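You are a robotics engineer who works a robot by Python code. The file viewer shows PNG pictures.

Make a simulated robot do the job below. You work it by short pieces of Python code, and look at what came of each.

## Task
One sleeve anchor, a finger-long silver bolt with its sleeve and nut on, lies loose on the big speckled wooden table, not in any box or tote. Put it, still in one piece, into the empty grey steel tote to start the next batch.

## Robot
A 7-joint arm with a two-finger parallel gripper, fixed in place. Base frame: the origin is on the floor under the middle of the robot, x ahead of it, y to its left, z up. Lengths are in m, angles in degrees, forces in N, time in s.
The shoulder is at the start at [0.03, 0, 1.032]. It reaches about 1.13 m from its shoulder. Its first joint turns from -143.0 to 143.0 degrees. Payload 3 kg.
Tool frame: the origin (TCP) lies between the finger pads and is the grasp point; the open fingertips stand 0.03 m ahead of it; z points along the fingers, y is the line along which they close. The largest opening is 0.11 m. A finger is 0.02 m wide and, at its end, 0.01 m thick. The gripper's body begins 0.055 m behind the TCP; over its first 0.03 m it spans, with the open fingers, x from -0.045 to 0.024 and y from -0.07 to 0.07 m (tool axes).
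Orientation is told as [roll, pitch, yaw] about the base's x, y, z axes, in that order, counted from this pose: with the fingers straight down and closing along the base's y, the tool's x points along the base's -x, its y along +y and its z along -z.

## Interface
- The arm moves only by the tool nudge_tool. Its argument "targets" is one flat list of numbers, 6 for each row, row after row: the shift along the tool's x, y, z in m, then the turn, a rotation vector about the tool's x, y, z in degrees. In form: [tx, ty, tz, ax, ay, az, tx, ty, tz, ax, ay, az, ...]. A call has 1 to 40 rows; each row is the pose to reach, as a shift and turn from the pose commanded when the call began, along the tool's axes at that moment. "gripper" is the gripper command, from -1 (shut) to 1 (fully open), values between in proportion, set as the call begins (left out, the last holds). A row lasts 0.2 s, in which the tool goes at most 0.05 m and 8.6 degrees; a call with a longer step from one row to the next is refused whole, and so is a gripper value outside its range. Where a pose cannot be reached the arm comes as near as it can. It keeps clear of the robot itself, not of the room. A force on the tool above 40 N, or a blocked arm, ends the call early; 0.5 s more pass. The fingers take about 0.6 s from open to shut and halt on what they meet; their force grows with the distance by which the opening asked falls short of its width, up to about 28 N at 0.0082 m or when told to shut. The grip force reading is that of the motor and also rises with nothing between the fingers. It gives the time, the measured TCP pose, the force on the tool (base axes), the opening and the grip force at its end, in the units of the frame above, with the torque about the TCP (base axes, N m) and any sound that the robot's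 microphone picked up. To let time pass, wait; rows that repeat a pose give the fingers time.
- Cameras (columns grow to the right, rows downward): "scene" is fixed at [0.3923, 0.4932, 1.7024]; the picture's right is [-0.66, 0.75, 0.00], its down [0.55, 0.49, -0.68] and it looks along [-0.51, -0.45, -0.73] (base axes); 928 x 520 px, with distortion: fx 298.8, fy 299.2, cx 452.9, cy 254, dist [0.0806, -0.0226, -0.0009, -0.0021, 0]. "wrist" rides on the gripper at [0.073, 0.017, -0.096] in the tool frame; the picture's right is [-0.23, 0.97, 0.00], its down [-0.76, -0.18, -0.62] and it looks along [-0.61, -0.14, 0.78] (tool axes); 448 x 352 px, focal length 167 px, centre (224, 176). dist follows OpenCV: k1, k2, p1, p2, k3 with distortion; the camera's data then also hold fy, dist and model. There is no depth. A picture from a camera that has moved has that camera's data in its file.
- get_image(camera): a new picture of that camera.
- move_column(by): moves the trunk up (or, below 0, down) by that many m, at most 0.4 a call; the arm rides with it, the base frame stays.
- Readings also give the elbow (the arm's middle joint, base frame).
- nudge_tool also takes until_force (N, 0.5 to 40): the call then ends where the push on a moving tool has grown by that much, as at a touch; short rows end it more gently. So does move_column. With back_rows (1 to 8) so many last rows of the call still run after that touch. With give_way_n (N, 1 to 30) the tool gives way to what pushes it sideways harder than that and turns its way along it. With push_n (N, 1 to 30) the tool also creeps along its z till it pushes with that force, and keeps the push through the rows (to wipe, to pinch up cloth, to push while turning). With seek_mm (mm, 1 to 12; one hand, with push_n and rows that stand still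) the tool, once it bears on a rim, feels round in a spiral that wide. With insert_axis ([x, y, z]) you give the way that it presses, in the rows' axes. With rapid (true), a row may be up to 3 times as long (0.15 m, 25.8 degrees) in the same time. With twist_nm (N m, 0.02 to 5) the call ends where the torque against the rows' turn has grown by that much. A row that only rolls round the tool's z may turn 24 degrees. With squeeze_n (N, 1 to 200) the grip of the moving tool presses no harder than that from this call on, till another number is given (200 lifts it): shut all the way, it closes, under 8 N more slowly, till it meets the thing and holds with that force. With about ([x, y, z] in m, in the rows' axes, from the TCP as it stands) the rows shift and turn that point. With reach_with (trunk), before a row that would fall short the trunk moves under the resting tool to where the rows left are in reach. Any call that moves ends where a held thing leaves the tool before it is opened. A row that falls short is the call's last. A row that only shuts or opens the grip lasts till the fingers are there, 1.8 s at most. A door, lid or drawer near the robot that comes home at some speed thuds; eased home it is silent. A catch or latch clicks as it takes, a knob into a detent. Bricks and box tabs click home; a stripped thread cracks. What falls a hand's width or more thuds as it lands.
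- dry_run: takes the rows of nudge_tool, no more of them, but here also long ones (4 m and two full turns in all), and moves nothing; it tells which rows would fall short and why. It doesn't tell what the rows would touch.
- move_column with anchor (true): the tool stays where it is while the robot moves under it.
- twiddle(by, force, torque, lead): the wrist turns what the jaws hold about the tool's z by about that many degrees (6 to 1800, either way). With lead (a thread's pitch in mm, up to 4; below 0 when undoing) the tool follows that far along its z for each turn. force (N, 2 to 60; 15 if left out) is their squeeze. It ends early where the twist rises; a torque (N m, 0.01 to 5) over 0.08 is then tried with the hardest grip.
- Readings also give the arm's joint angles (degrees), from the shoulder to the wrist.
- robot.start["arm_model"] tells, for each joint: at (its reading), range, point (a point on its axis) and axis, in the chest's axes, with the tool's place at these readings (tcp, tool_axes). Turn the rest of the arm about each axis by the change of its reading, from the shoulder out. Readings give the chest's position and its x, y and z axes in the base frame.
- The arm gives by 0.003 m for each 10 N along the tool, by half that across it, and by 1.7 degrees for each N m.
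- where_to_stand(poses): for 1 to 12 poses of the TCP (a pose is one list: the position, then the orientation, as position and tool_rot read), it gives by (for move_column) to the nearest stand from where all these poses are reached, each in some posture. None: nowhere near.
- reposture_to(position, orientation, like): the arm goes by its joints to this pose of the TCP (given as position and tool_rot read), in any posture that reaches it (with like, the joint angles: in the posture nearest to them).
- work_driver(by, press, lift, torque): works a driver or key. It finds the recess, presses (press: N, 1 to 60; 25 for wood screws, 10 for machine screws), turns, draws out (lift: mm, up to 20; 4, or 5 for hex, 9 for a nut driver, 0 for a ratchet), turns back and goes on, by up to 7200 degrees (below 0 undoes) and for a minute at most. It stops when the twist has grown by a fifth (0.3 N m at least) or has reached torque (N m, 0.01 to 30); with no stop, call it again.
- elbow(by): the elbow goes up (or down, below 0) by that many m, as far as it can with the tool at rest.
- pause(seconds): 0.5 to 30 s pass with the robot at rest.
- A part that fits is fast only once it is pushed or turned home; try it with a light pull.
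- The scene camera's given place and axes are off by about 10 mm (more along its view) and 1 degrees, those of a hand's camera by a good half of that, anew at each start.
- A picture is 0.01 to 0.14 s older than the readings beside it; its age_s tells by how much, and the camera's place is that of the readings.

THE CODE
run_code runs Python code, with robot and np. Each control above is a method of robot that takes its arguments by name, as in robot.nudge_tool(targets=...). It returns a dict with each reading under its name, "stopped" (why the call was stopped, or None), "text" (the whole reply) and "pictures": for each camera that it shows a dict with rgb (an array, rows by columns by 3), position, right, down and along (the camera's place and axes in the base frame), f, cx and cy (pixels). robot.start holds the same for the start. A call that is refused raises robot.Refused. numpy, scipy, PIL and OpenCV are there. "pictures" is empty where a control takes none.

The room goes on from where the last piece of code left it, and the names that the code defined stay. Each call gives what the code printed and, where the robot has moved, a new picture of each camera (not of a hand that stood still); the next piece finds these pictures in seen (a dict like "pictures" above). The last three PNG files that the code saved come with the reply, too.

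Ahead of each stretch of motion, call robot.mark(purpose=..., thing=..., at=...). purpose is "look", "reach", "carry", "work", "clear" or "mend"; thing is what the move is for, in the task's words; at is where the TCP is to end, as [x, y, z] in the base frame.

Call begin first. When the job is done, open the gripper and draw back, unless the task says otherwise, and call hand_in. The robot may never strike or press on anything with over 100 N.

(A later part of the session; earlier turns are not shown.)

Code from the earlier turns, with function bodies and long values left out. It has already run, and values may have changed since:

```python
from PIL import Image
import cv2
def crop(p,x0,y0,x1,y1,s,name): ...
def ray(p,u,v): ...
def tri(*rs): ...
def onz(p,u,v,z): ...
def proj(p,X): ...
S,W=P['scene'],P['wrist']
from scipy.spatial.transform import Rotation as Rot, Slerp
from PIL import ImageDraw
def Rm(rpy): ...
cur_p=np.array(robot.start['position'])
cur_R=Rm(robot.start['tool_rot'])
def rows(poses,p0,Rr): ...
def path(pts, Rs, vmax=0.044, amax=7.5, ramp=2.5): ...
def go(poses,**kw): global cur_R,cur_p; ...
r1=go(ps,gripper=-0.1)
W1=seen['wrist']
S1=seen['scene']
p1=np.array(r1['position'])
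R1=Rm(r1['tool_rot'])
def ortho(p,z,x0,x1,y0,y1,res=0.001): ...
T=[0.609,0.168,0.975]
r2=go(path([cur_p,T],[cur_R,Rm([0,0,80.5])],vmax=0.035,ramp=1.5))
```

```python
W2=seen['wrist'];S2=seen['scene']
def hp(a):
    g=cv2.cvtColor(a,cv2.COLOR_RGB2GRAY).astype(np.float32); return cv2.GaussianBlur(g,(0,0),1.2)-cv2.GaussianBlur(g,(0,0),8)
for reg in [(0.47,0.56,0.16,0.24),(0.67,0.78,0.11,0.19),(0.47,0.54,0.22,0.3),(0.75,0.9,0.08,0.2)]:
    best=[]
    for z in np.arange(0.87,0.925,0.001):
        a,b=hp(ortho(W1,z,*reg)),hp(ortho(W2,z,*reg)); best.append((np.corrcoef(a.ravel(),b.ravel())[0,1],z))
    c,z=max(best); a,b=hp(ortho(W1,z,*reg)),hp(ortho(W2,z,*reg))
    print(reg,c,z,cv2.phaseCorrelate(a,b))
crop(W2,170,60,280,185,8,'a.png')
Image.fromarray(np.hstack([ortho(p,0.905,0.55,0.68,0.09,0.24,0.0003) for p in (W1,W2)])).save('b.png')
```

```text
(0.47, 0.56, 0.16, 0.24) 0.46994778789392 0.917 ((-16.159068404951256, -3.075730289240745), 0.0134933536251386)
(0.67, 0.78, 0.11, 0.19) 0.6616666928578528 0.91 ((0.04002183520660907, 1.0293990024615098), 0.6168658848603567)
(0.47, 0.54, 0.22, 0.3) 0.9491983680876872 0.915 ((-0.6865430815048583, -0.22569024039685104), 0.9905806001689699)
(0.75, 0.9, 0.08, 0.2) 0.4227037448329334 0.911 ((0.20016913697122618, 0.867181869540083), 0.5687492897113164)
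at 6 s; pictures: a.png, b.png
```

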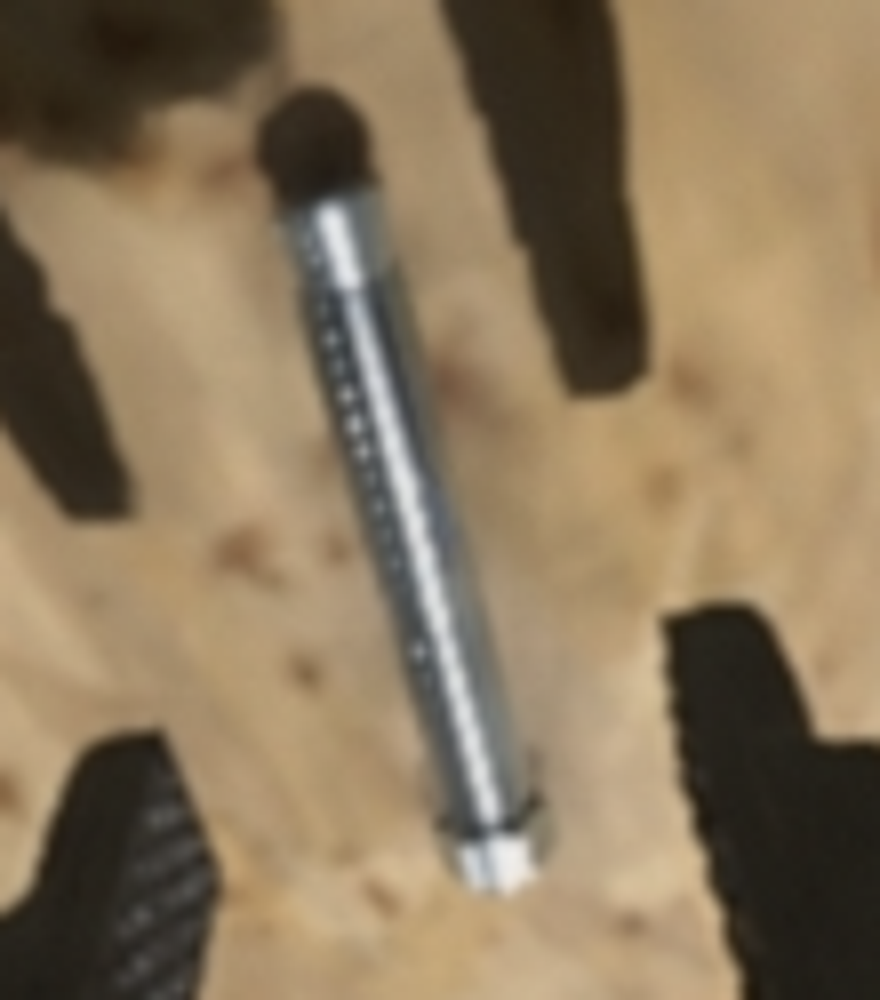

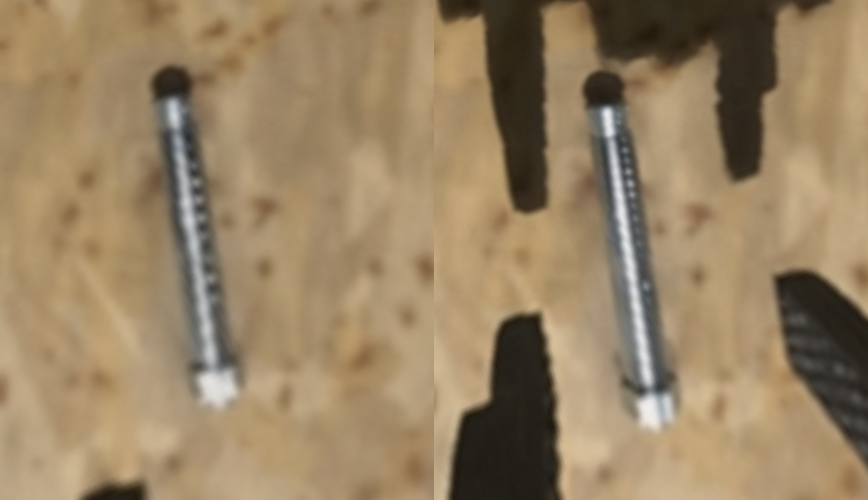

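```python
def gcrop(p,cx,cy,h=18,s=14,gam=0.6):
    a=(255*(p['rgb']/255.)**gam).astype(np.uint8)
    im=Image.fromarray(a).crop((cx-h,cy-h,cx+h,cy+h)).resize((2*h*s,2*h*s),Image.BICUBIC); d=ImageDraw.Draw(im)
    for u in range(cx-h,cx+h):
        if u%5==0:
            d.text(((u-cx+h)*s+2,2),str(u),fill='yellow')
            for v in range(cy-h,cy+h):
                if v%5==0:
                    x,y=(u-cx+h)*s,(v-cy+h)*s; d.ellipse((x-1,y-1,x+1,y+1),fill='red'); d.text((2,y),str(v),fill='yellow')
    return np.array(im)
Image.fromarray(np.vstack([np.hstack([gcrop(W,158,168),gcrop(W,297,140)]),np.hstack([gcrop(W2,190,162),gcrop(W2,258,147)])])).save('a.png')
```

```text
at 6 s; pictures: a.png
```

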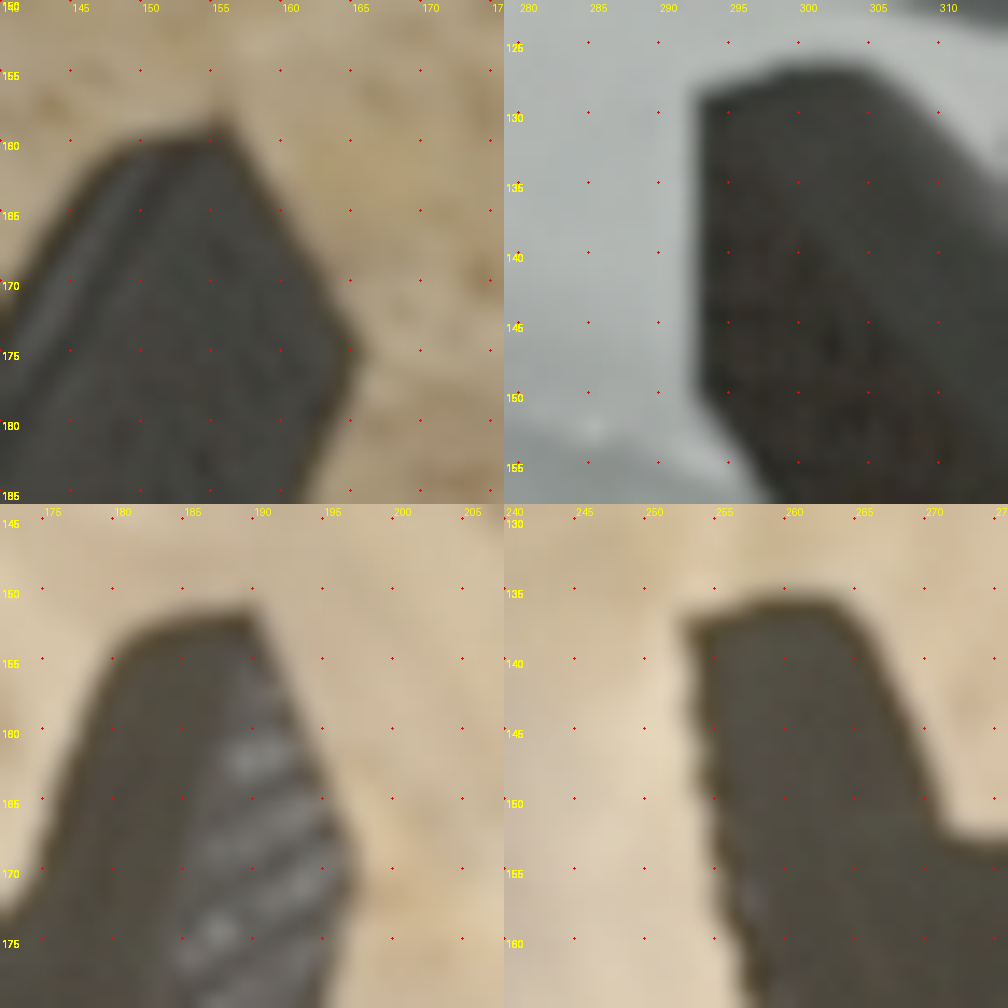

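```python
from scipy.optimize import least_squares
def matches(A,B,z,reg,res,h,srch,thr):
    a,b=hp(ortho(A,z,*reg,res)),hp(ortho(B,z,*reg,res)); oa,ob=ortho(A,z,*reg,res),ortho(B,z,*reg,res); out=[]
    for j in range(h+srch,a.shape[0]-h-srch,h):
        for i in range(h+srch,a.shape[1]-h-srch,h):
            if oa[j-h-4:j+h+5,i-h-4:i+h+5,0].min()<85 or ob[j-h-4:j+h+5,i-h-4:i+h+5,0].min()<85: continue
            m=cv2.matchTemplate(b[j-h-srch:j+h+srch+1,i-h-srch:i+h+srch+1],a[j-h:j+h+1,i-h:i+h+1],cv2.TM_CCOEFF_NORMED)
            _,c,_,(x,y)=cv2.minMaxLoc(m)
            if c<thr or not(0<x<2*srch and 0<y<2*srch): continue
            dx=x-srch+.5*(m[y,x-1]-m[y,x+1])/(m[y,x-1]+m[y,x+1]-2*c); dy=y-srch+.5*(m[y-1,x]-m[y+1,x])/(m[y-1,x]+m[y+1,x]-2*c)
            X=np.array([reg[0]+i*res,reg[2]+j*res,z]); out.append((proj(A,X)+.5,proj(B,X+[dx*res,dy*res,0])+.5))
    return out
M={('W1','W2'):matches(W1,W2,0.912,(0.44,0.95,0.0,0.32),0.001,12,6,0.8),
   ('W1','S'):matches(W1,S,0.908,(0.42,0.95,-0.02,0.34),0.0015,12,16,0.7),
   ('W','S'):matches(W,S,0.908,(0.40,0.95,-0.9,0.34),0.0025,12,14,0.65),
   ('W1','W'):matches(W1,W,0.908,(0.42,0.95,-0.02,0.34),0.002,12,10,0.6)}
print({k:len(v) for k,v in M.items()})
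cams={'W':(W,robot.start),'W1':(W1,r1),'W2':(W2,r2)}
def adj(p,t,w):
    B=np.array([p['right'],p['down'],p['along']]).T; B2=B@Rot.from_rotvec(w).as_matrix()
    q=dict(p); q['position']=p['position']+B@t; q['right'],q['down'],q['along']=B2.T; return q
tips=[('W',0.11,-1,1,(156.2,158.3)),('W',0.11,-1,-1,(166.2,175.2)),('W',0.11,1,1,(292.6,128.4)),('W',0.11,1,-1,(292.6,150)),
      ('W2',0.0493,-1,1,(190.4,151)),('W2',0.0493,-1,-1,(197.8,169.3)),('W2',0.0493,1,1,(252.4,137))]
def build(x):
    C={k:adj(v[0],x[:3],x[3:6]) for k,v in cams.items()}; C['S']=adj(S,x[6:9],x[9:12]); return C
def res(x):
    C=build(x); r=[]
    for (a,b),ms in M.items():
        for ua,ub in ms: r+=list((proj(C[b],onz(C[a],*ua,x[12]))-ub)/0.6)
    for k,o,sy,sx,uv in tips:
        rd=cams[k][1]; r+=list((proj(C[k],np.array(rd['position'])+Rm(rd['tool_rot'])@[sx*x[14],sy*(o/2+x[13]),0.03+x[15]])-uv)/0.4)
    r+=list(x[:3]/0.005)+list(x[3:6]/0.01)+list(x[6:9]/0.01)+list(x[9:12]/0.017)+[x[13]/0.001,(x[14]-0.01)/0.001,x[15]/0.001]
    return np.array(r)
x0=np.zeros(16);x0[12]=0.91;x0[14]=0.01
f=least_squares(res,x0,loss='soft_l1',x_scale=0.005); X=f.x
print(X,np.median(np.abs(f.fun)),np.sqrt(np.diag(np.linalg.inv(f.jac.T@f.jac))))
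C=build(X); zt=X[12]
a,b=onz(C['W2'],210.8,88.5,zt+.0055),onz(C['W2'],232.3,171.5,zt+.007); print(a,b,(a+b)/2,np.linalg.norm(b-a),np.degrees(np.arctan2(*(b-a)[1::-1])))
print('dia',np.linalg.norm(onz(C['W2'],214.3,123,zt+.006)-onz(C['W2'],227,120.2,zt+.006)))
for n,s_,w in [('rimB',(213,306),(285,105.6)),('rimA',(122.5,330),(256.5,168.5)),('rimC',(189,432),(397,137))]:
    print(n,tri(ray(C['S'],*s_),ray(C['W'],*w)))
```

```text
{('W1', 'W2'): 334, ('W1', 'S'): 24, ('W', 'S'): 112, ('W1', 'W'): 25}
[-0.0048 -0.0035  0.0213 -0.005   0.018  -0.0012  0.0133 -0.0123 -0.003
 -0.0008 -0.0028 -0.0136  0.8934 -0.0046  0.0084 -0.0034] 0.42762737690073516 [0.0005 0.0032 0.0046 0.0005 0.0019 0.0015 0.0015 0.0041 0.0043 0.0015
 0.002  0.0023 0.0056 0.001  0.0002 0.0051]
[0.6073 0.1323 0.8989] [0.6203 0.219  0.9004] [0.6138 0.1756 0.8996] 0.08763431206277955 81.45912806336085
dia 0.01209068954925652
rimB (array([ 0.4555, -0.2478,  1.0342]), [0.00030407168235594475, 0.00030407168235605447])
rimA (array([ 0.6123, -0.324 ,  1.0353]), [0.0027118715406987274, 0.00271187154069873])
rimC (array([0.5913, 0.0216, 1.0348]), [0.0006882809877114845, 0.0006882809877115431])
at 6 s; pictures: none, as the robot has not moved
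```

```python
def build2(x):
    C={}
    for i,(k,v) in enumerate(cams.items()):
        e=x[16+6*i:22+6*i]; C[k]=adj(v[0],x[:3]+e[:3],x[3:6]+e[3:])
    C['S']=adj(S,x[6:9],x[9:12]); return C
def rob(r): return np.sign(r)*np.sqrt(np.log1p(r*r))
def res2(x,usetips=True,verbose=False):
    C=build2(x); r=[]
    for (a,b),ms in M.items():
        e=np.array([proj(C[b],onz(C[a],*ua,x[12]))-ub for ua,ub in ms[::(3 if len(ms)>200 else 1)]]).ravel()
        if verbose: print(a,b,np.median(np.abs(e)))
        r+=list(rob(e/0.5))
    if usetips:
      for k,o,sy,sx,uv in tips:
        rd=cams[k][1]; e=(proj(adj(cams[k][0],x[:3],x[3:6]),np.array(rd['position'])+Rm(rd['tool_rot'])@[sx*x[14],sy*(o/2+x[13]),0.03+x[15]])-uv)
        if verbose: print(e)
        r+=list(e/0.6)
    r+=list(x[:3]/0.005)+list(x[3:6]/0.01)+list(x[6:9]/0.01)+list(x[9:12]/0.017)+[x[13]/0.001,(x[14]-0.01)/0.001,x[15]/0.001]
    r+=list(x[16:]/np.tile([0.0005]*3+[0.002]*3,3))
    return np.array(r)
for ut in (False,True):
    x0=np.zeros(34);x0[12]=0.91;x0[14]=0.01
    f=least_squares(res2,x0,x_scale=0.005,args=(ut,),max_nfev=25); X=f.x
    print(X[:16],np.sqrt(np.diag(np.linalg.inv(f.jac.T@f.jac)))[:16]); res2(X,ut,True)
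    C=build2(X); zt=X[12]
    a,b=onz(C['W2'],210.8,88.5,zt+.0055),onz(C['W2'],232.3,171.5,zt+.007); print(a,b,(a+b)/2,np.linalg.norm(b-a),np.degrees(np.arctan2(*(b-a)[1::-1])))
for k,(p,rd) in cams.items(): print(k,Rm(rd['tool_rot']).T@(p['position']-np.array(rd['position'])))
```

```text
[-0.0007  0.0025  0.0031  0.0068  0.0007  0.0087  0.0058 -0.0041 -0.0011
  0.0096  0.0061  0.0069  0.9114  0.      0.01   -0.    ] [0.0022 0.0034 0.0039 0.0022 0.0045 0.0053 0.0032 0.0037 0.0045 0.0015
 0.0047 0.0051 0.0048 0.001  0.001  0.001 ]
W1 W2 0.04692803935060397
W1 S 0.0610732020273872
W S 0.07984371419260583
W1 W 0.08526132605490488
[0.6019 0.1249 0.9169] [0.6162 0.2104 0.9184] [0.6091 0.1676 0.9176] 0.08670962874682996 80.46829356339923
[-0.0003 -0.0018  0.0075  0.007  -0.0002  0.0088  0.0054  0.      0.004
  0.0097  0.0066  0.0073  0.9056  0.0004  0.0094 -0.0003] [0.0004 0.0007 0.0015 0.0021 0.0022 0.0019 0.0014 0.0023 0.0022 0.0014
 0.0017 0.0022 0.0018 0.0004 0.0002 0.001 ]
W1 W2 0.046409352516612046
W1 S 0.06858443397743486
W S 0.08149796003493748
W1 W 0.07673751069893342
[-0.4208 -0.2929]
[-0.4218  0.0564]
[-0.3703 -0.5956]
[-0.6468 -0.4458]
[0.3434 0.2677]
[0.6451 0.4739]
[0.8541 0.4481]
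[0.6013 0.1244 0.9111] [0.6157 0.2098 0.9126] [0.6085 0.1671 0.9118] 0.08658356224914723 80.42372475885985
W [ 0.0721  0.0178 -0.0968]
W1 [ 0.072   0.0178 -0.0957]
W2 [ 0.0719  0.0169 -0.0946]
at 6 s; pictures: none, as the robot has not moved
```

```python
T=[0.6088,0.1685,0.9375]
robot.mark(purpose='reach',thing='sleeve anchor',at=T)
Rg=Rm([0,0,80.5])
r3=go([([T[0],T[1],z],Rg) for z in (0.970,0.965,0.960,0.955,0.950,0.9455,0.942,0.9395,0.9375)],until_force=6)
if r3['stopped'] is None:
    r4=go([(cur_p,cur_R)],gripper=-1)
rim=[]
for n,s_,w in [('rimB',(213,306),(285,105.6)),('rimA',(122.5,330),(256.5,168.5)),('rimC',(189,432),(397,137))]:
    print(n,tri(ray(C['S'],*s_),ray(C['W'],*w)))
```

```text
time_s: 8.6
position: [0.6097, 0.1689, 0.9394]
tool_rot: [0.1, 0.0, 80.5]
wrist_force: [0.7, 0.3, 0.0]
ft_torque: [0.02, -0.1, 0.05]
opening: 0.0493
finger_force: 0.0
joint angles: [-12.8, 18.0, -3.3, 19.7, 5.4, 15.8, -65.9]
elbow: [0.4604, 0.1281, 1.3562]
joints allow a turn about the tool's z of: [240.0, -110.0]
trunk travel left (down, up): [-0.411, 0.079]
chest position: [0.0008, -0.0005, 1.1162]
chest axes: [[1.0, 0.0001, -0.0006], [-0.0001, 1.0, -0.0001], [0.0006, 0.0001, 1.0]]
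time_s: 9.5
position: [0.6095, 0.1688, 0.9394]
tool_rot: [0.0, 0.1, 80.5]
wrist_force: [0.8, -0.1, -0.1]
mean force: [0.09, 0.66, 0.99]
ft_torque: [0.02, -0.04, -0.01]
opening: 0.0115
finger_force: 27.7
joint angles: [-12.8, 17.9, -3.3, 19.7, 5.4, 15.8, -65.9]
elbow: [0.4558, 0.1321, 1.359]
joints allow a turn about the tool's z of: [240.0, -110.0]
trunk travel left (down, up): [-0.411, 0.079]
chest position: [0.0009, -0.0006, 1.1162]
chest axes: [[1.0, 0.0, -0.0007], [0.0, 1.0, 0.0], [0.0007, 0.0, 1.0]]
rimB (array([ 0.4453, -0.2462,  1.0432]), [0.0005007136313874395, 0.0005007136313874664])
rimA (array([ 0.598 , -0.3255,  1.0445]), [0.0012171287162873509, 0.001217128716287312])
rimC (array([0.5835, 0.0172, 1.0436]), [0.0006186914644678458, 0.0006186914644676067])
at 10 s; pictures: scene, wrist
```

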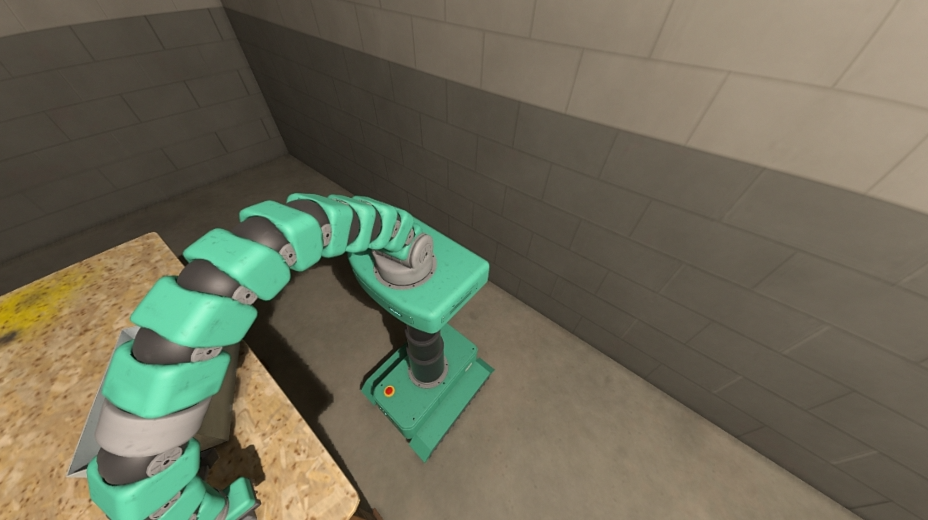

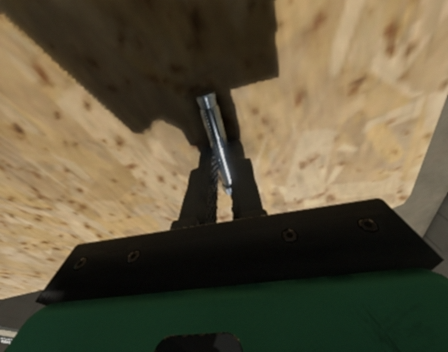

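```python
W3=seen['wrist']
rim=np.array([onz(C['S'],*q,1.0437) for q in [(122.5,330),(213,306),(189,432),(67,476)]]); print(rim,rim.mean(0))
ax=(rim[2]-rim[1]+rim[3]-rim[0]); yawT=np.degrees(np.arctan2(ax[1],ax[0])); print(yawT,np.linalg.norm(rim[0]-rim[1]),np.linalg.norm(rim[2]-rim[3]))
T=np.array([*rim.mean(0)[:2],1.115])
a=np.array([cur_p[0],cur_p[1],1.02]);b=np.array([cur_p[0],cur_p[1],1.125]);c=b+(T-b)*0.3;c[2]=1.125
pts=[cur_p]+[(1-t)**2*a+2*t*(1-t)*b+t*t*c for t in np.linspace(0,1,15)]+[T]
Rs=[Rm([0,0,80.5+(yawT-80.5)*(p[1]-cur_p[1])/(T[1]-cur_p[1])]) for p in pts]
ps=path(pts,Rs,vmax=0.036,ramp=3)
dr=robot.dry_run(targets=rows(ps,cur_p,cur_R))['text'];print(len(ps),dr)
if 'every row' in dr:
    robot.mark(purpose='carry',thing='sleeve anchor',at=[float(x) for x in T])
    r5=go(ps)
```

```text
[[ 0.5994 -0.3277  1.0437]
 [ 0.4448 -0.2454  1.0437]
 [ 0.5829  0.0176  1.0437]
 [ 0.7382 -0.0646  1.0437]] [ 0.5913 -0.155   1.0437]
62.24968482988855 0.1751782428934702 0.17572907266568757
17 every row is in reach
time_s: 13.4
position: [0.5909, -0.1541, 1.1161]
tool_rot: [0.1, -0.1, 62.2]
wrist_force: [-1.0, 0.6, -0.4]
ft_torque: [-0.01, -0.04, -0.01]
opening: 0.0115
finger_force: 28.0
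joint angles: [11.4, 12.3, 3.6, 18.6, -6.0, 22.8, -75.7]
elbow: [0.3918, -0.1061, 1.4787]
joints allow a turn about the tool's z of: [260.0, -100.0]
trunk travel left (down, up): [-0.411, 0.079]
chest position: [0.0008, -0.0005, 1.1157]
chest axes: [[1.0, -0.0001, -0.0006], [0.0001, 1.0, -0.0001], [0.0006, 0.0001, 1.0]]
at 13 s; pictures: scene, wrist
```

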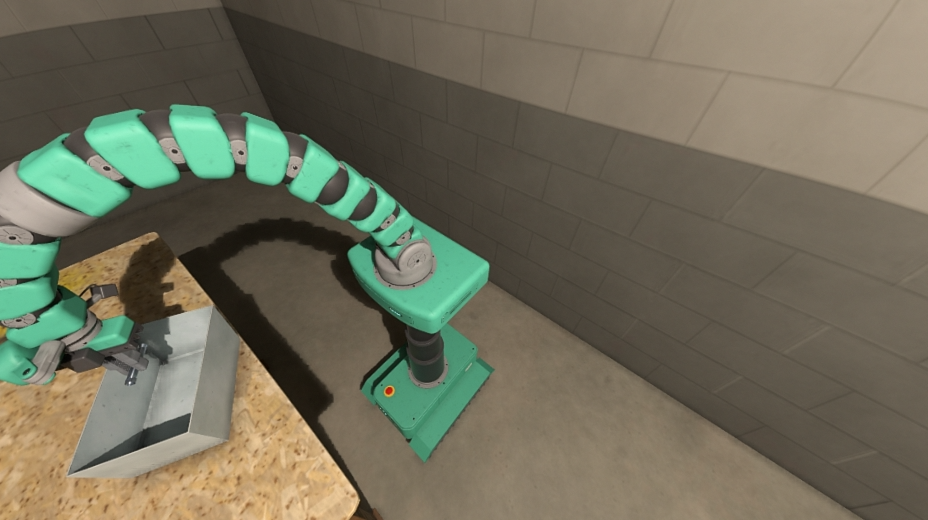

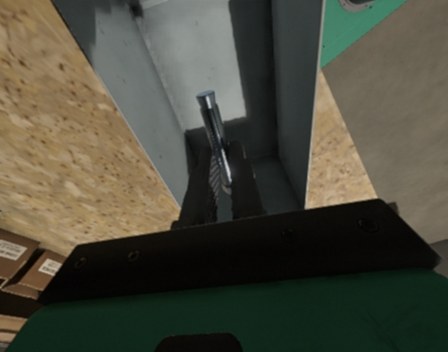

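```python
W5=adj(seen['wrist'],X[:3],X[3:6]);S5=adj(seen['scene'],X[6:9],X[9:12])
p5=np.array(r5['position']);R5=Rm(r5['tool_rot'])
for uv in [(53,0),(115,108),(180,206),(325,2),(316,100),(306,205)]:
    print(uv,R5.T@(onz(W5,*uv,1.0437)-p5))
s=6
im=Image.fromarray(S5['rgb']).crop((0,260,200,420)).resize((200*s,160*s),Image.BICUBIC)
d=ImageDraw.Draw(im)
# rim outline as it will stand to the hand at the set-down
dz=p5[2]-0.942
q=[tuple((proj(S5,c+[0,0,dz])-[0,260])*s) for c in list(rim)+[rim[0]]]
d.line(q,fill='red',width=2)
im.save('a.png')
g=lambda p:np.array(Image.fromarray((255*(p['rgb']/255.)**.7).astype(np.uint8)).crop((175,75,265,215)).resize((630,980),Image.BICUBIC))
Image.fromarray(np.hstack([g(W3),g(W5)])).save('b.png')
crop(W5,0,0,448,352,3,'c.png')
```

```text
(53, 0) [ 0.1175 -0.0888  0.072 ]
(115, 108) [ 0.0467 -0.0923  0.0722]
(180, 206) [-0.0938 -0.0869  0.0724]
(325, 2) [0.074  0.0887 0.0724]
(316, 100) [0.0098 0.0889 0.0725]
(306, 205) [-0.1359  0.0889  0.0728]
at 13 s; pictures: a.png, b.png, c.png
```

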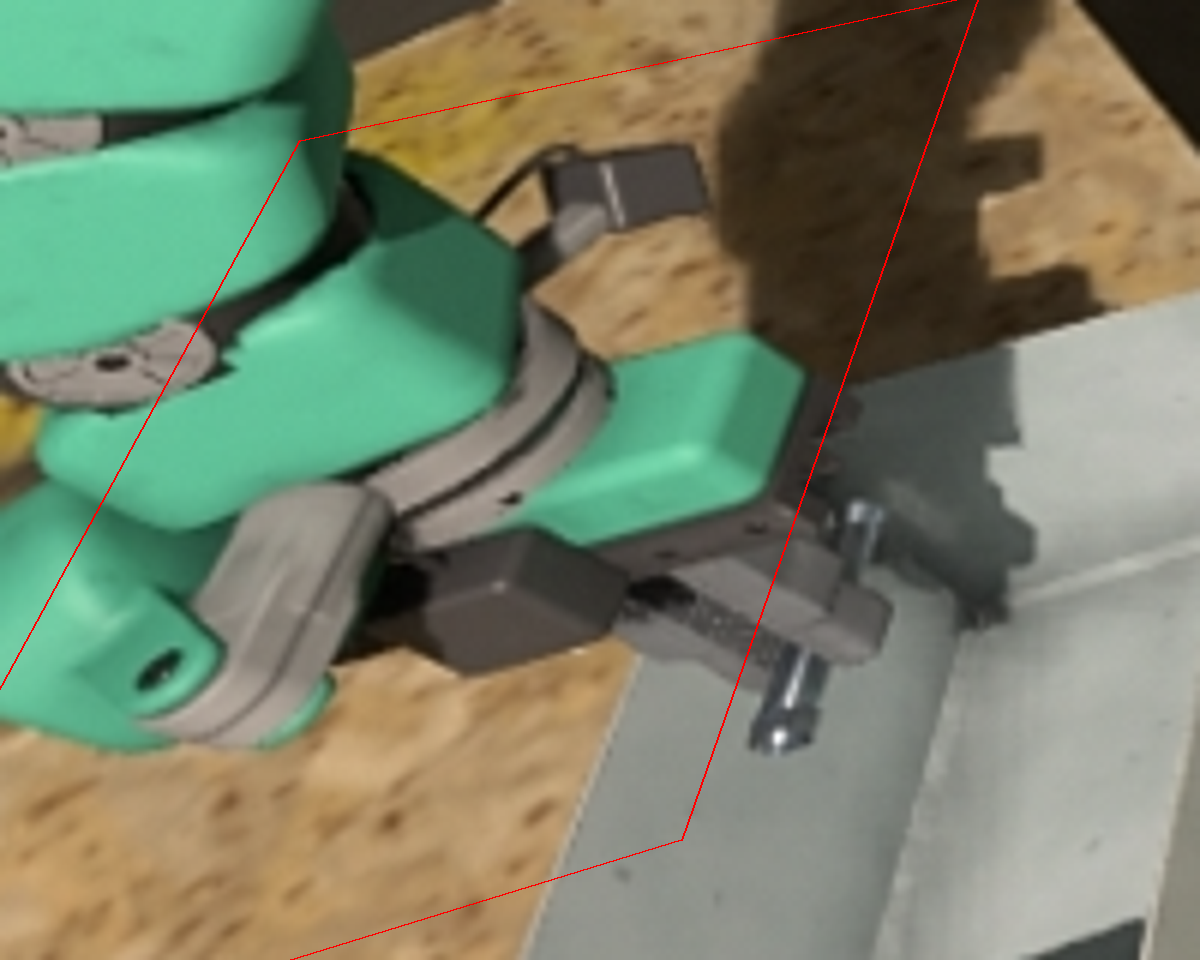

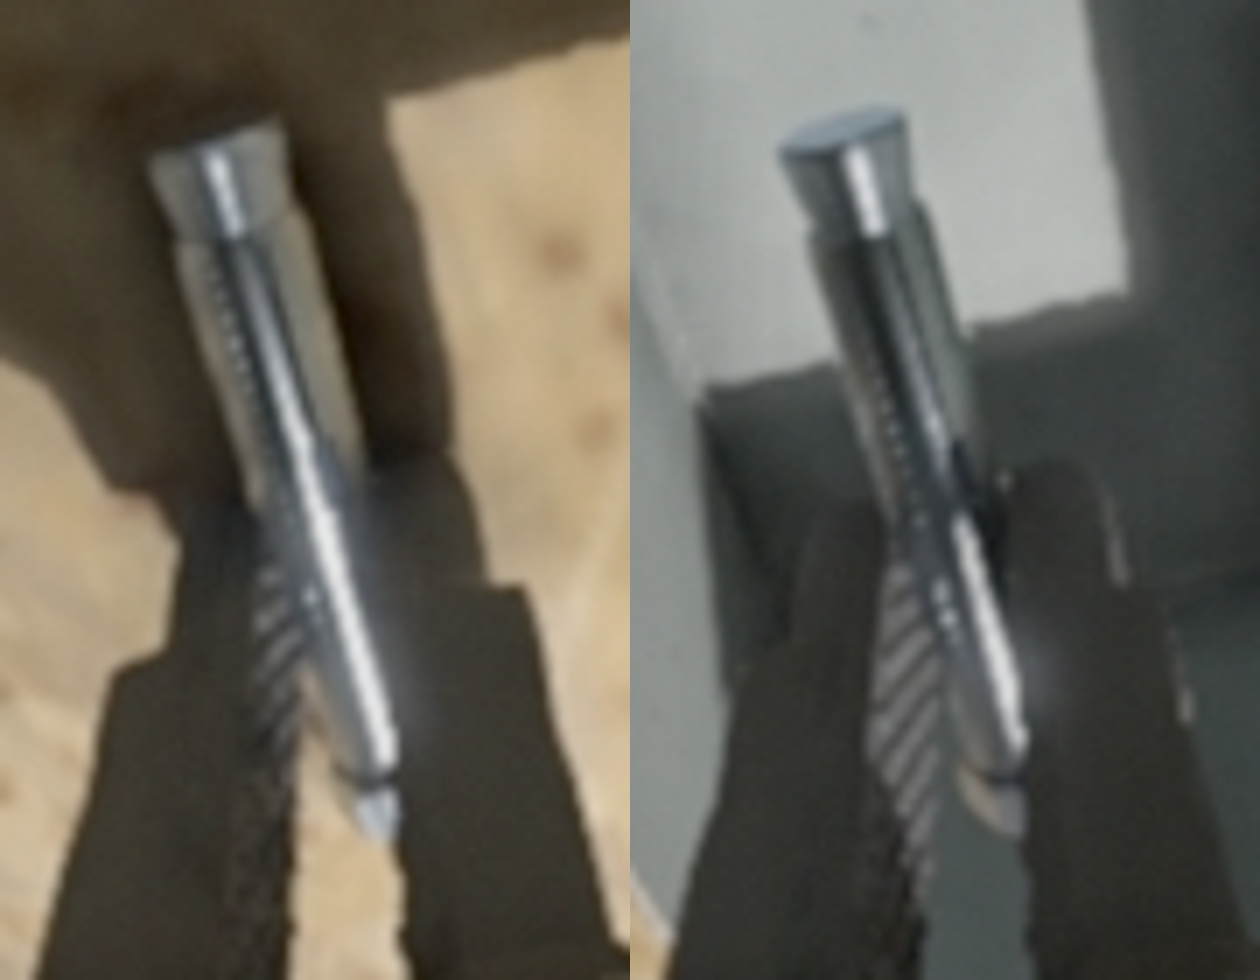

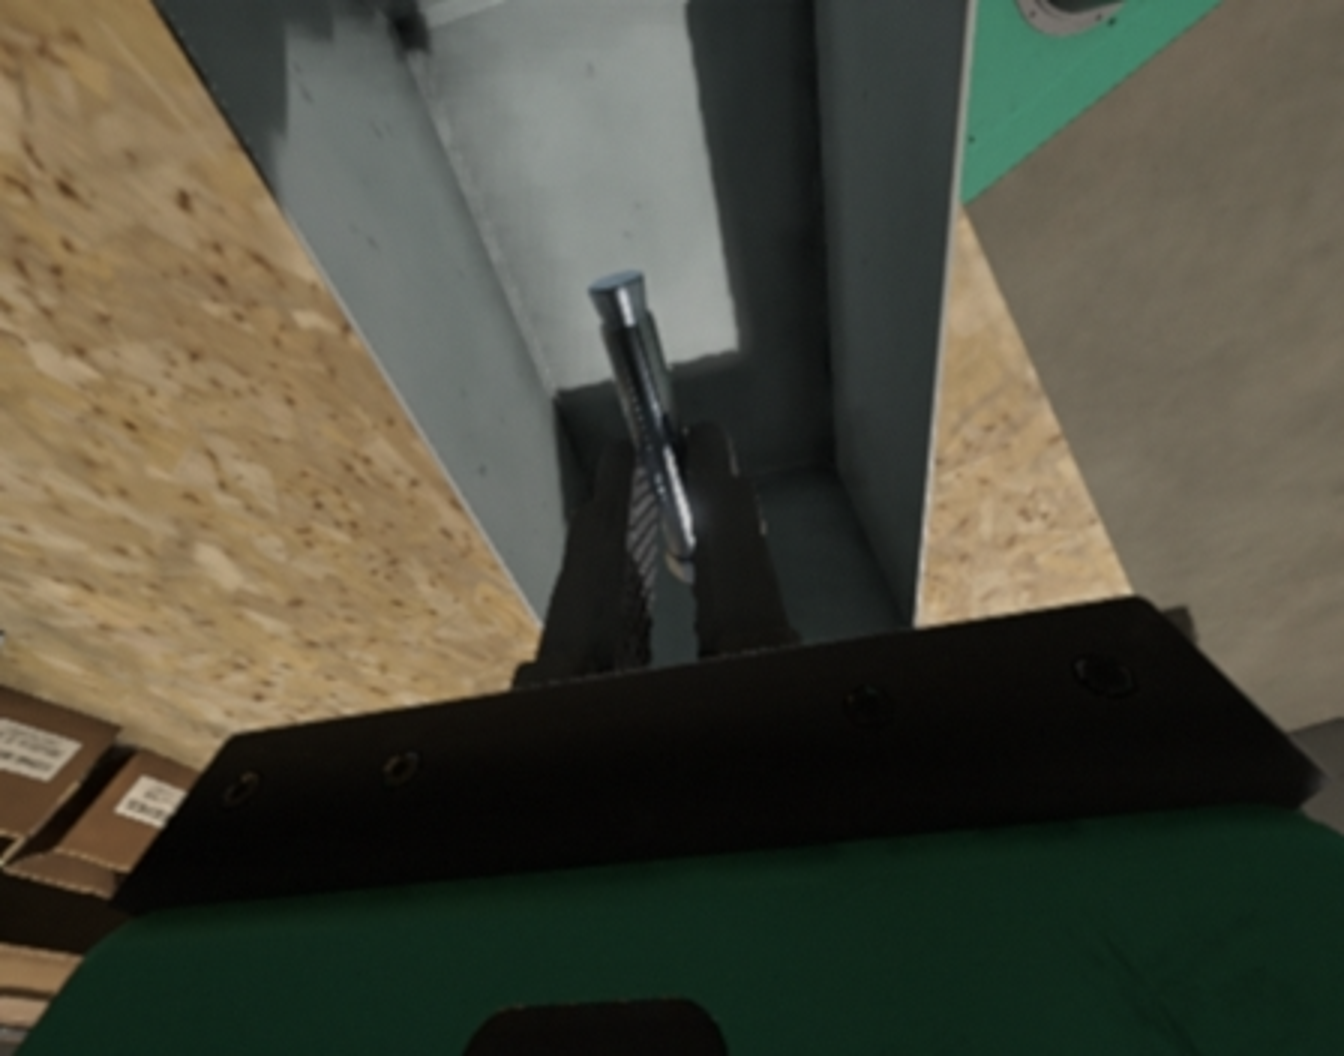

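```python
T=np.array([cur_p[0],cur_p[1],0.965])+cur_R@[0.008,0,0]
robot.mark(purpose='carry',thing='sleeve anchor',at=[float(x) for x in T])
r6=go(path([cur_p,T],[cur_R,cur_R],vmax=0.026,ramp=2))
crop(seen['scene'],0,280,260,490,5,'a.png')
```

```text
time_s: 15.4
position: [0.5866, -0.1625, 0.9667]
tool_rot: [0.0, 0.0, 62.2]
wrist_force: [0.3, 0.5, -0.7]
ft_torque: [0.03, 0.01, 0.0]
opening: 0.0115
finger_force: 28.2
joint angles: [12.3, 16.0, 4.1, 21.3, -7.5, 15.5, -75.4]
elbow: [0.4364, -0.1262, 1.3888]
joints allow a turn about the tool's z of: [260.0, -100.0]
trunk travel left (down, up): [-0.411, 0.079]
chest position: [0.0008, -0.0006, 1.1157]
chest axes: [[1.0, -0.0001, -0.0007], [0.0001, 1.0, 0.0], [0.0007, 0.0, 1.0]]
at 15 s; pictures: scene, wrist, a.png
```

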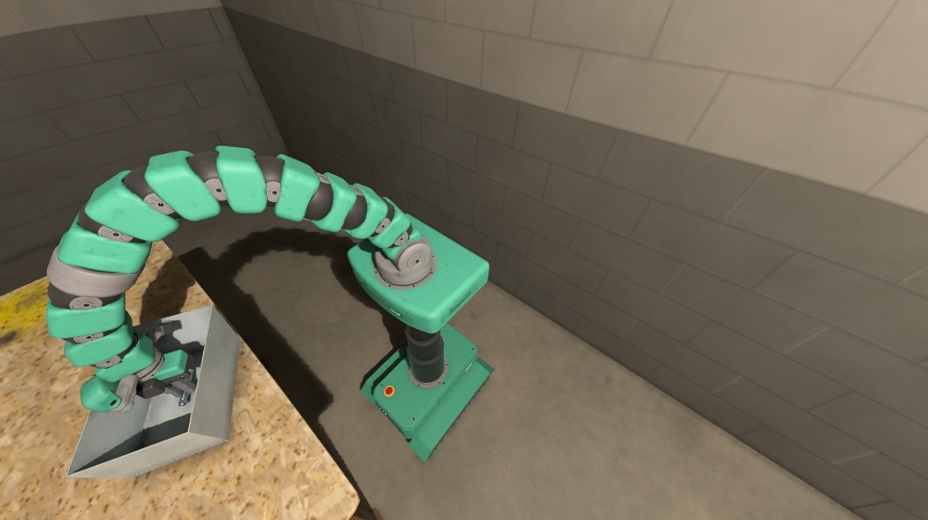

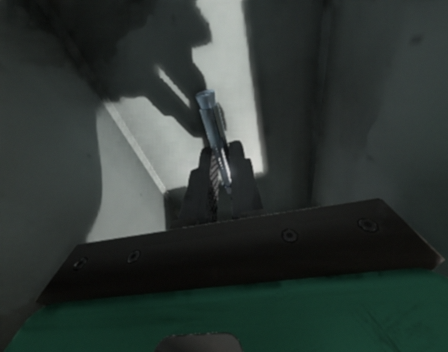

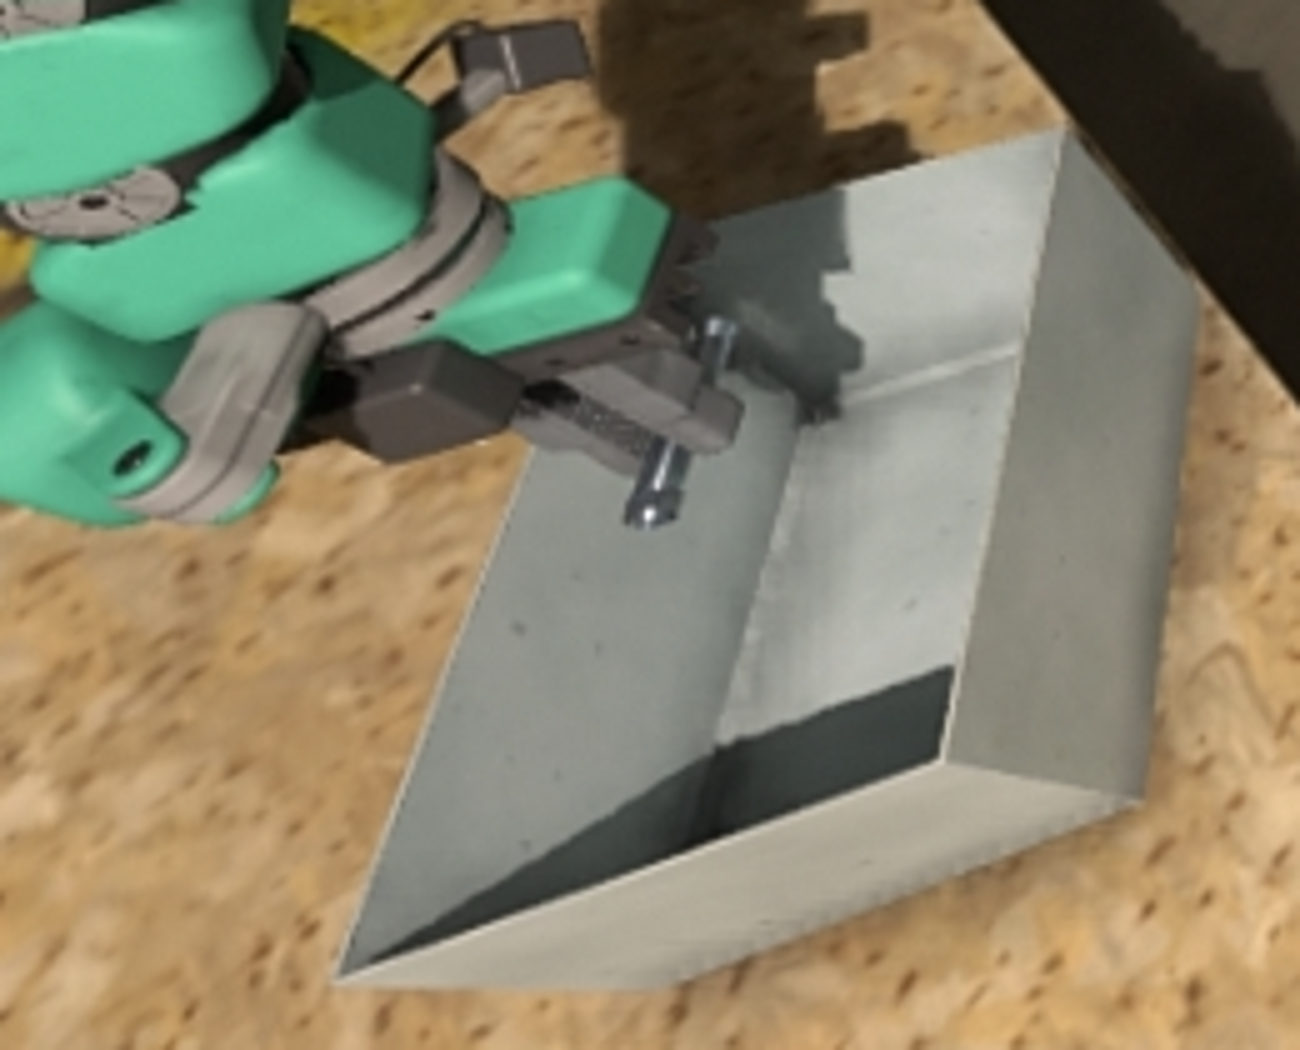

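```python
W6=adj(seen['wrist'],X[:3],X[3:6]);S6=adj(seen['scene'],X[6:9],X[9:12])
p6=np.array(r6['position']);R6=Rm(r6['tool_rot'])
s=7
im=Image.fromarray(S6['rgb']).crop((55,300,235,450)).resize((180*s,150*s),Image.BICUBIC)
d=ImageDraw.Draw(im); dz=p6[2]-0.941
d.line([tuple((proj(S6,c+[0,0,dz])-[55,300])*s) for c in list(rim)+[rim[0]]],fill='red',width=2); im.save('a.png')
# first picture: rim plane at the set-down, drawn on the hand
p0=np.array(robot.start['position']);Rs0=Rm(robot.start['tool_rot'])
s=8
im=Image.fromarray(S['rgb']).crop((0,80,140,180)).resize((140*s,100*s),Image.BICUBIC); d=ImageDraw.Draw(im)
for y,col in ((-0.085,'red'),(-0.04,'orange'),(0,'yellow')):
    d.line([tuple((proj(C['S'],p0+Rs0@[x,y,-0.103])-[0,80])*s) for x in np.linspace(-0.13,0.03,9)],fill=col,width=2)
im.save('b.png')
```

```text
at 15 s; pictures: a.png, b.png
```

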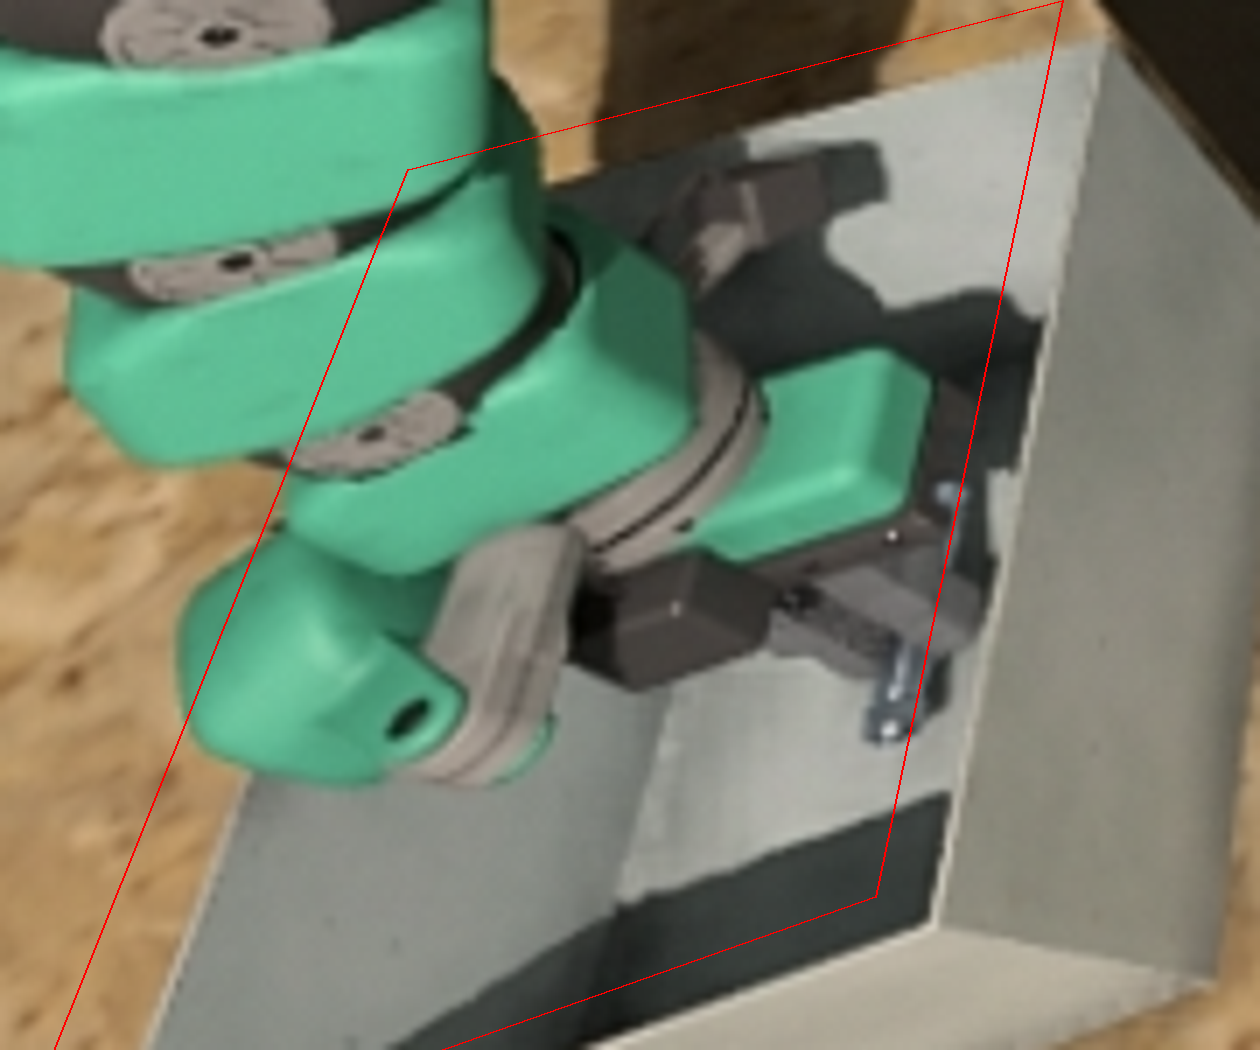

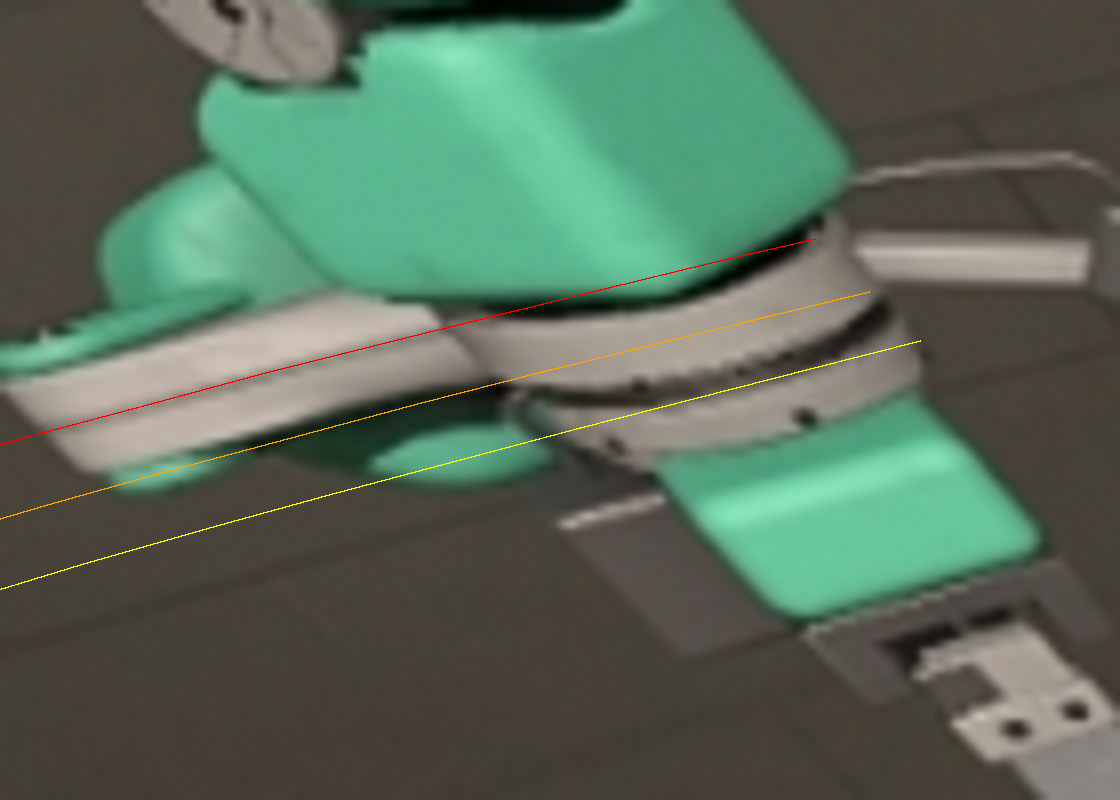

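```python
T=[float(cur_p[0]),float(cur_p[1]),0.939]
robot.mark(purpose='carry',thing='sleeve anchor',at=T)
r7=go([([T[0],T[1],z],cur_R) for z in (0.960,0.955,0.951,0.9475,0.945,0.943,0.9415,0.9402,0.939)],until_force=3.5)
```

```text
time_s: 17.9
position: [0.5872, -0.1614, 0.9431]
tool_rot: [0.0, 0.0, 62.2]
wrist_force: [-0.5, -1.0, -0.1]
ft_torque: [-0.01, -0.02, -0.03]
opening: 0.0115
finger_force: 28.0
joint angles: [12.3, 16.8, 4.2, 21.4, -7.7, 14.7, -75.3]
elbow: [0.4413, -0.1282, 1.3712]
joints allow a turn about the tool's z of: [260.0, -100.0]
trunk travel left (down, up): [-0.41, 0.08]
chest position: [0.0005, -0.0001, 1.116]
chest axes: [[1.0, -0.0001, -0.0007], [0.0001, 1.0, 0.0], [0.0007, 0.0, 1.0]]
stopped in row 9: the force on the tool changed by as much as was asked; the commanded pose now lies on the row's line, as far along as the tool got
at 18 s; pictures: scene, wrist
```

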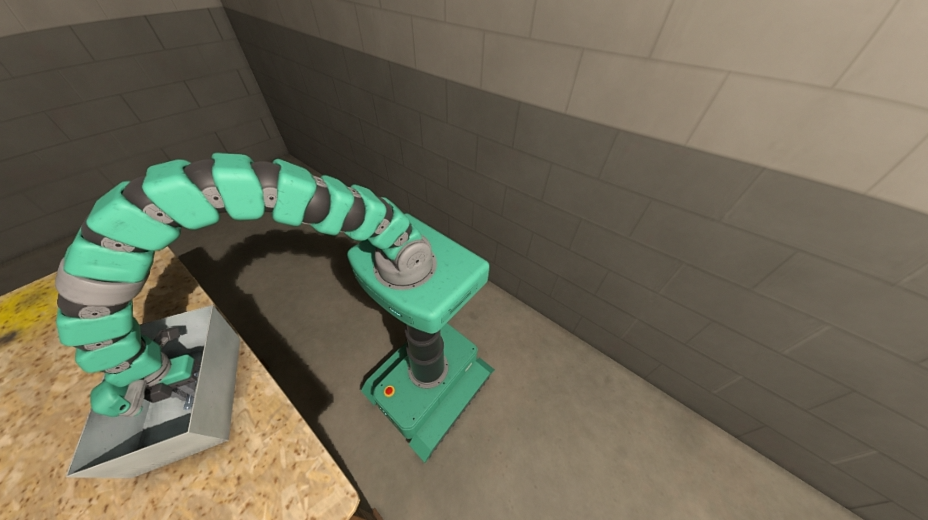

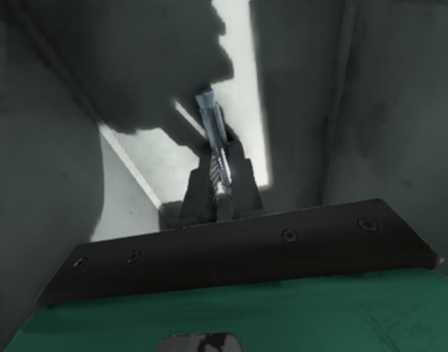

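```python
T=[float(cur_p[0]),float(cur_p[1]),1.18]
robot.mark(purpose='clear',thing='sleeve anchor',at=T)
r8=go([(cur_p,cur_R)],gripper=0.25)
r9=go(path([cur_p,T],[cur_R,cur_R],vmax=0.038,ramp=2.5))
```

```text
time_s: 18.7
position: [0.5892, -0.1628, 0.9441]
tool_rot: [0.1, 0.0, 62.2]
wrist_force: [0.4, -0.3, -0.2]
mean force: [0.18, -0.01, 2.32]
ft_torque: [-0.03, -0.01, -0.02]
opening: 0.0406
finger_force: 0.1
joint angles: [12.2, 16.9, 4.2, 21.3, -7.7, 14.8, -75.4]
elbow: [0.4436, -0.1288, 1.37]
joints allow a turn about the tool's z of: [260.0, -100.0]
trunk travel left (down, up): [-0.41, 0.08]
chest position: [0.0004, -0.0001, 1.1161]
chest axes: [[1.0, -0.0001, -0.0006], [0.0001, 1.0, 0.0], [0.0006, 0.0, 1.0]]
stops so far: 1, the hardest at 64 N
stopped in row 1: the force on the tool passed its limit at 64 N (the readings are from after the stop); the commanded pose is now the measured one
time_s: 21.4
position: [0.5868, -0.1598, 1.179]
tool_rot: [0.0, 0.0, 62.2]
wrist_force: [-0.3, -0.5, 0.7]
ft_torque: [0.01, 0.01, 0.03]
opening: 0.0405
finger_force: 0.1
joint angles: [10.2, 11.3, 4.5, 16.7, -7.6, 26.3, -76.0]
elbow: [0.3697, -0.1088, 1.5122]
joints allow a turn about the tool's z of: [250.0, -100.0]
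trunk travel left (down, up): [-0.41, 0.08]
chest position: [0.0004, -0.0001, 1.1161]
chest axes: [[1.0, 0.0, -0.0006], [0.0, 1.0, 0.0], [0.0006, 0.0, 1.0]]
stops so far: 1, the hardest at 64 N
at 21 s; hardest force stop 64 N; pictures: scene, wrist
```

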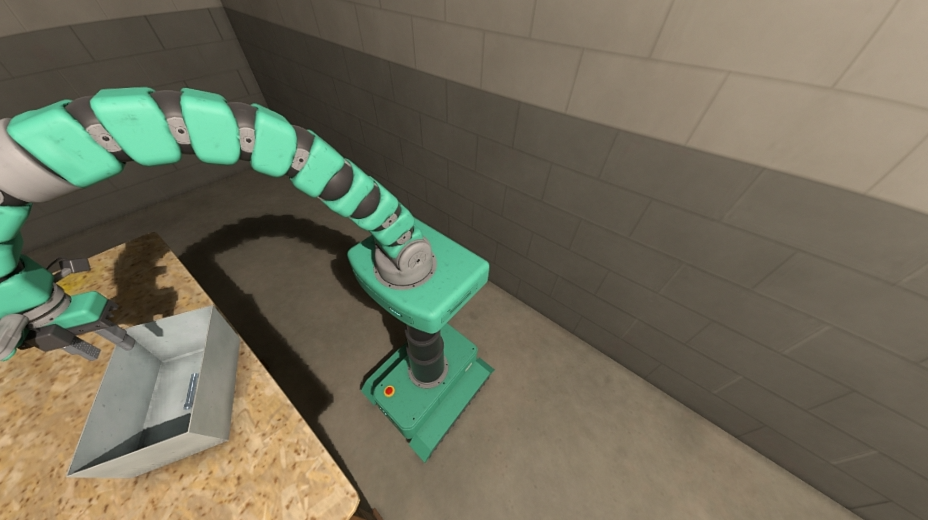

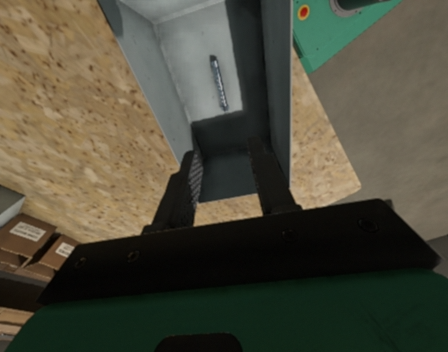

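```python
Wn,Sn=seen['wrist'],seen['scene']
g=lambda p:np.array(Image.fromarray(p['rgb']).crop((55,290,255,490)).resize((800,800),Image.BICUBIC))
Image.fromarray(np.hstack([g(S),g(Sn)])).save('a.png')
for n,(u,v) in dict(C=(189,432),D=(72,472),base=(228,440),B=(213,306)).items():
    a,b=[cv2.cvtColor(p['rgb'][v-12:v+12,u-12:u+12],cv2.COLOR_RGB2GRAY).astype(np.float32) for p in (S,Sn)]; print(n,cv2.phaseCorrelate(a,b))
crop(Wn,185,45,255,120,12,'b.png')
q=dict(Wn);q['rgb']=(255*(Wn['rgb']/255.)**.7).astype(np.uint8);crop(q,0,165,110,290,8,'c.png')
print(onz(Wn,24,196,1.0),onz(Wn,20,213,0.906))
```

```text
C ((0.0065495987474939454, 0.08946116788954406), 0.9904770666940345)
D ((-0.034978567961928775, 0.06870254816320376), 0.9397810656163428)
base ((-0.01114919320812291, 0.02431690798989905), 0.9579708261622323)
B ((0.036146127391781135, 0.028234741038794198), 0.9980870133472813)
[ 1.0703 -0.3094  1.    ] [ 1.3625 -0.3285  0.906 ]
at 21 s; pictures: a.png, b.png, c.png
```

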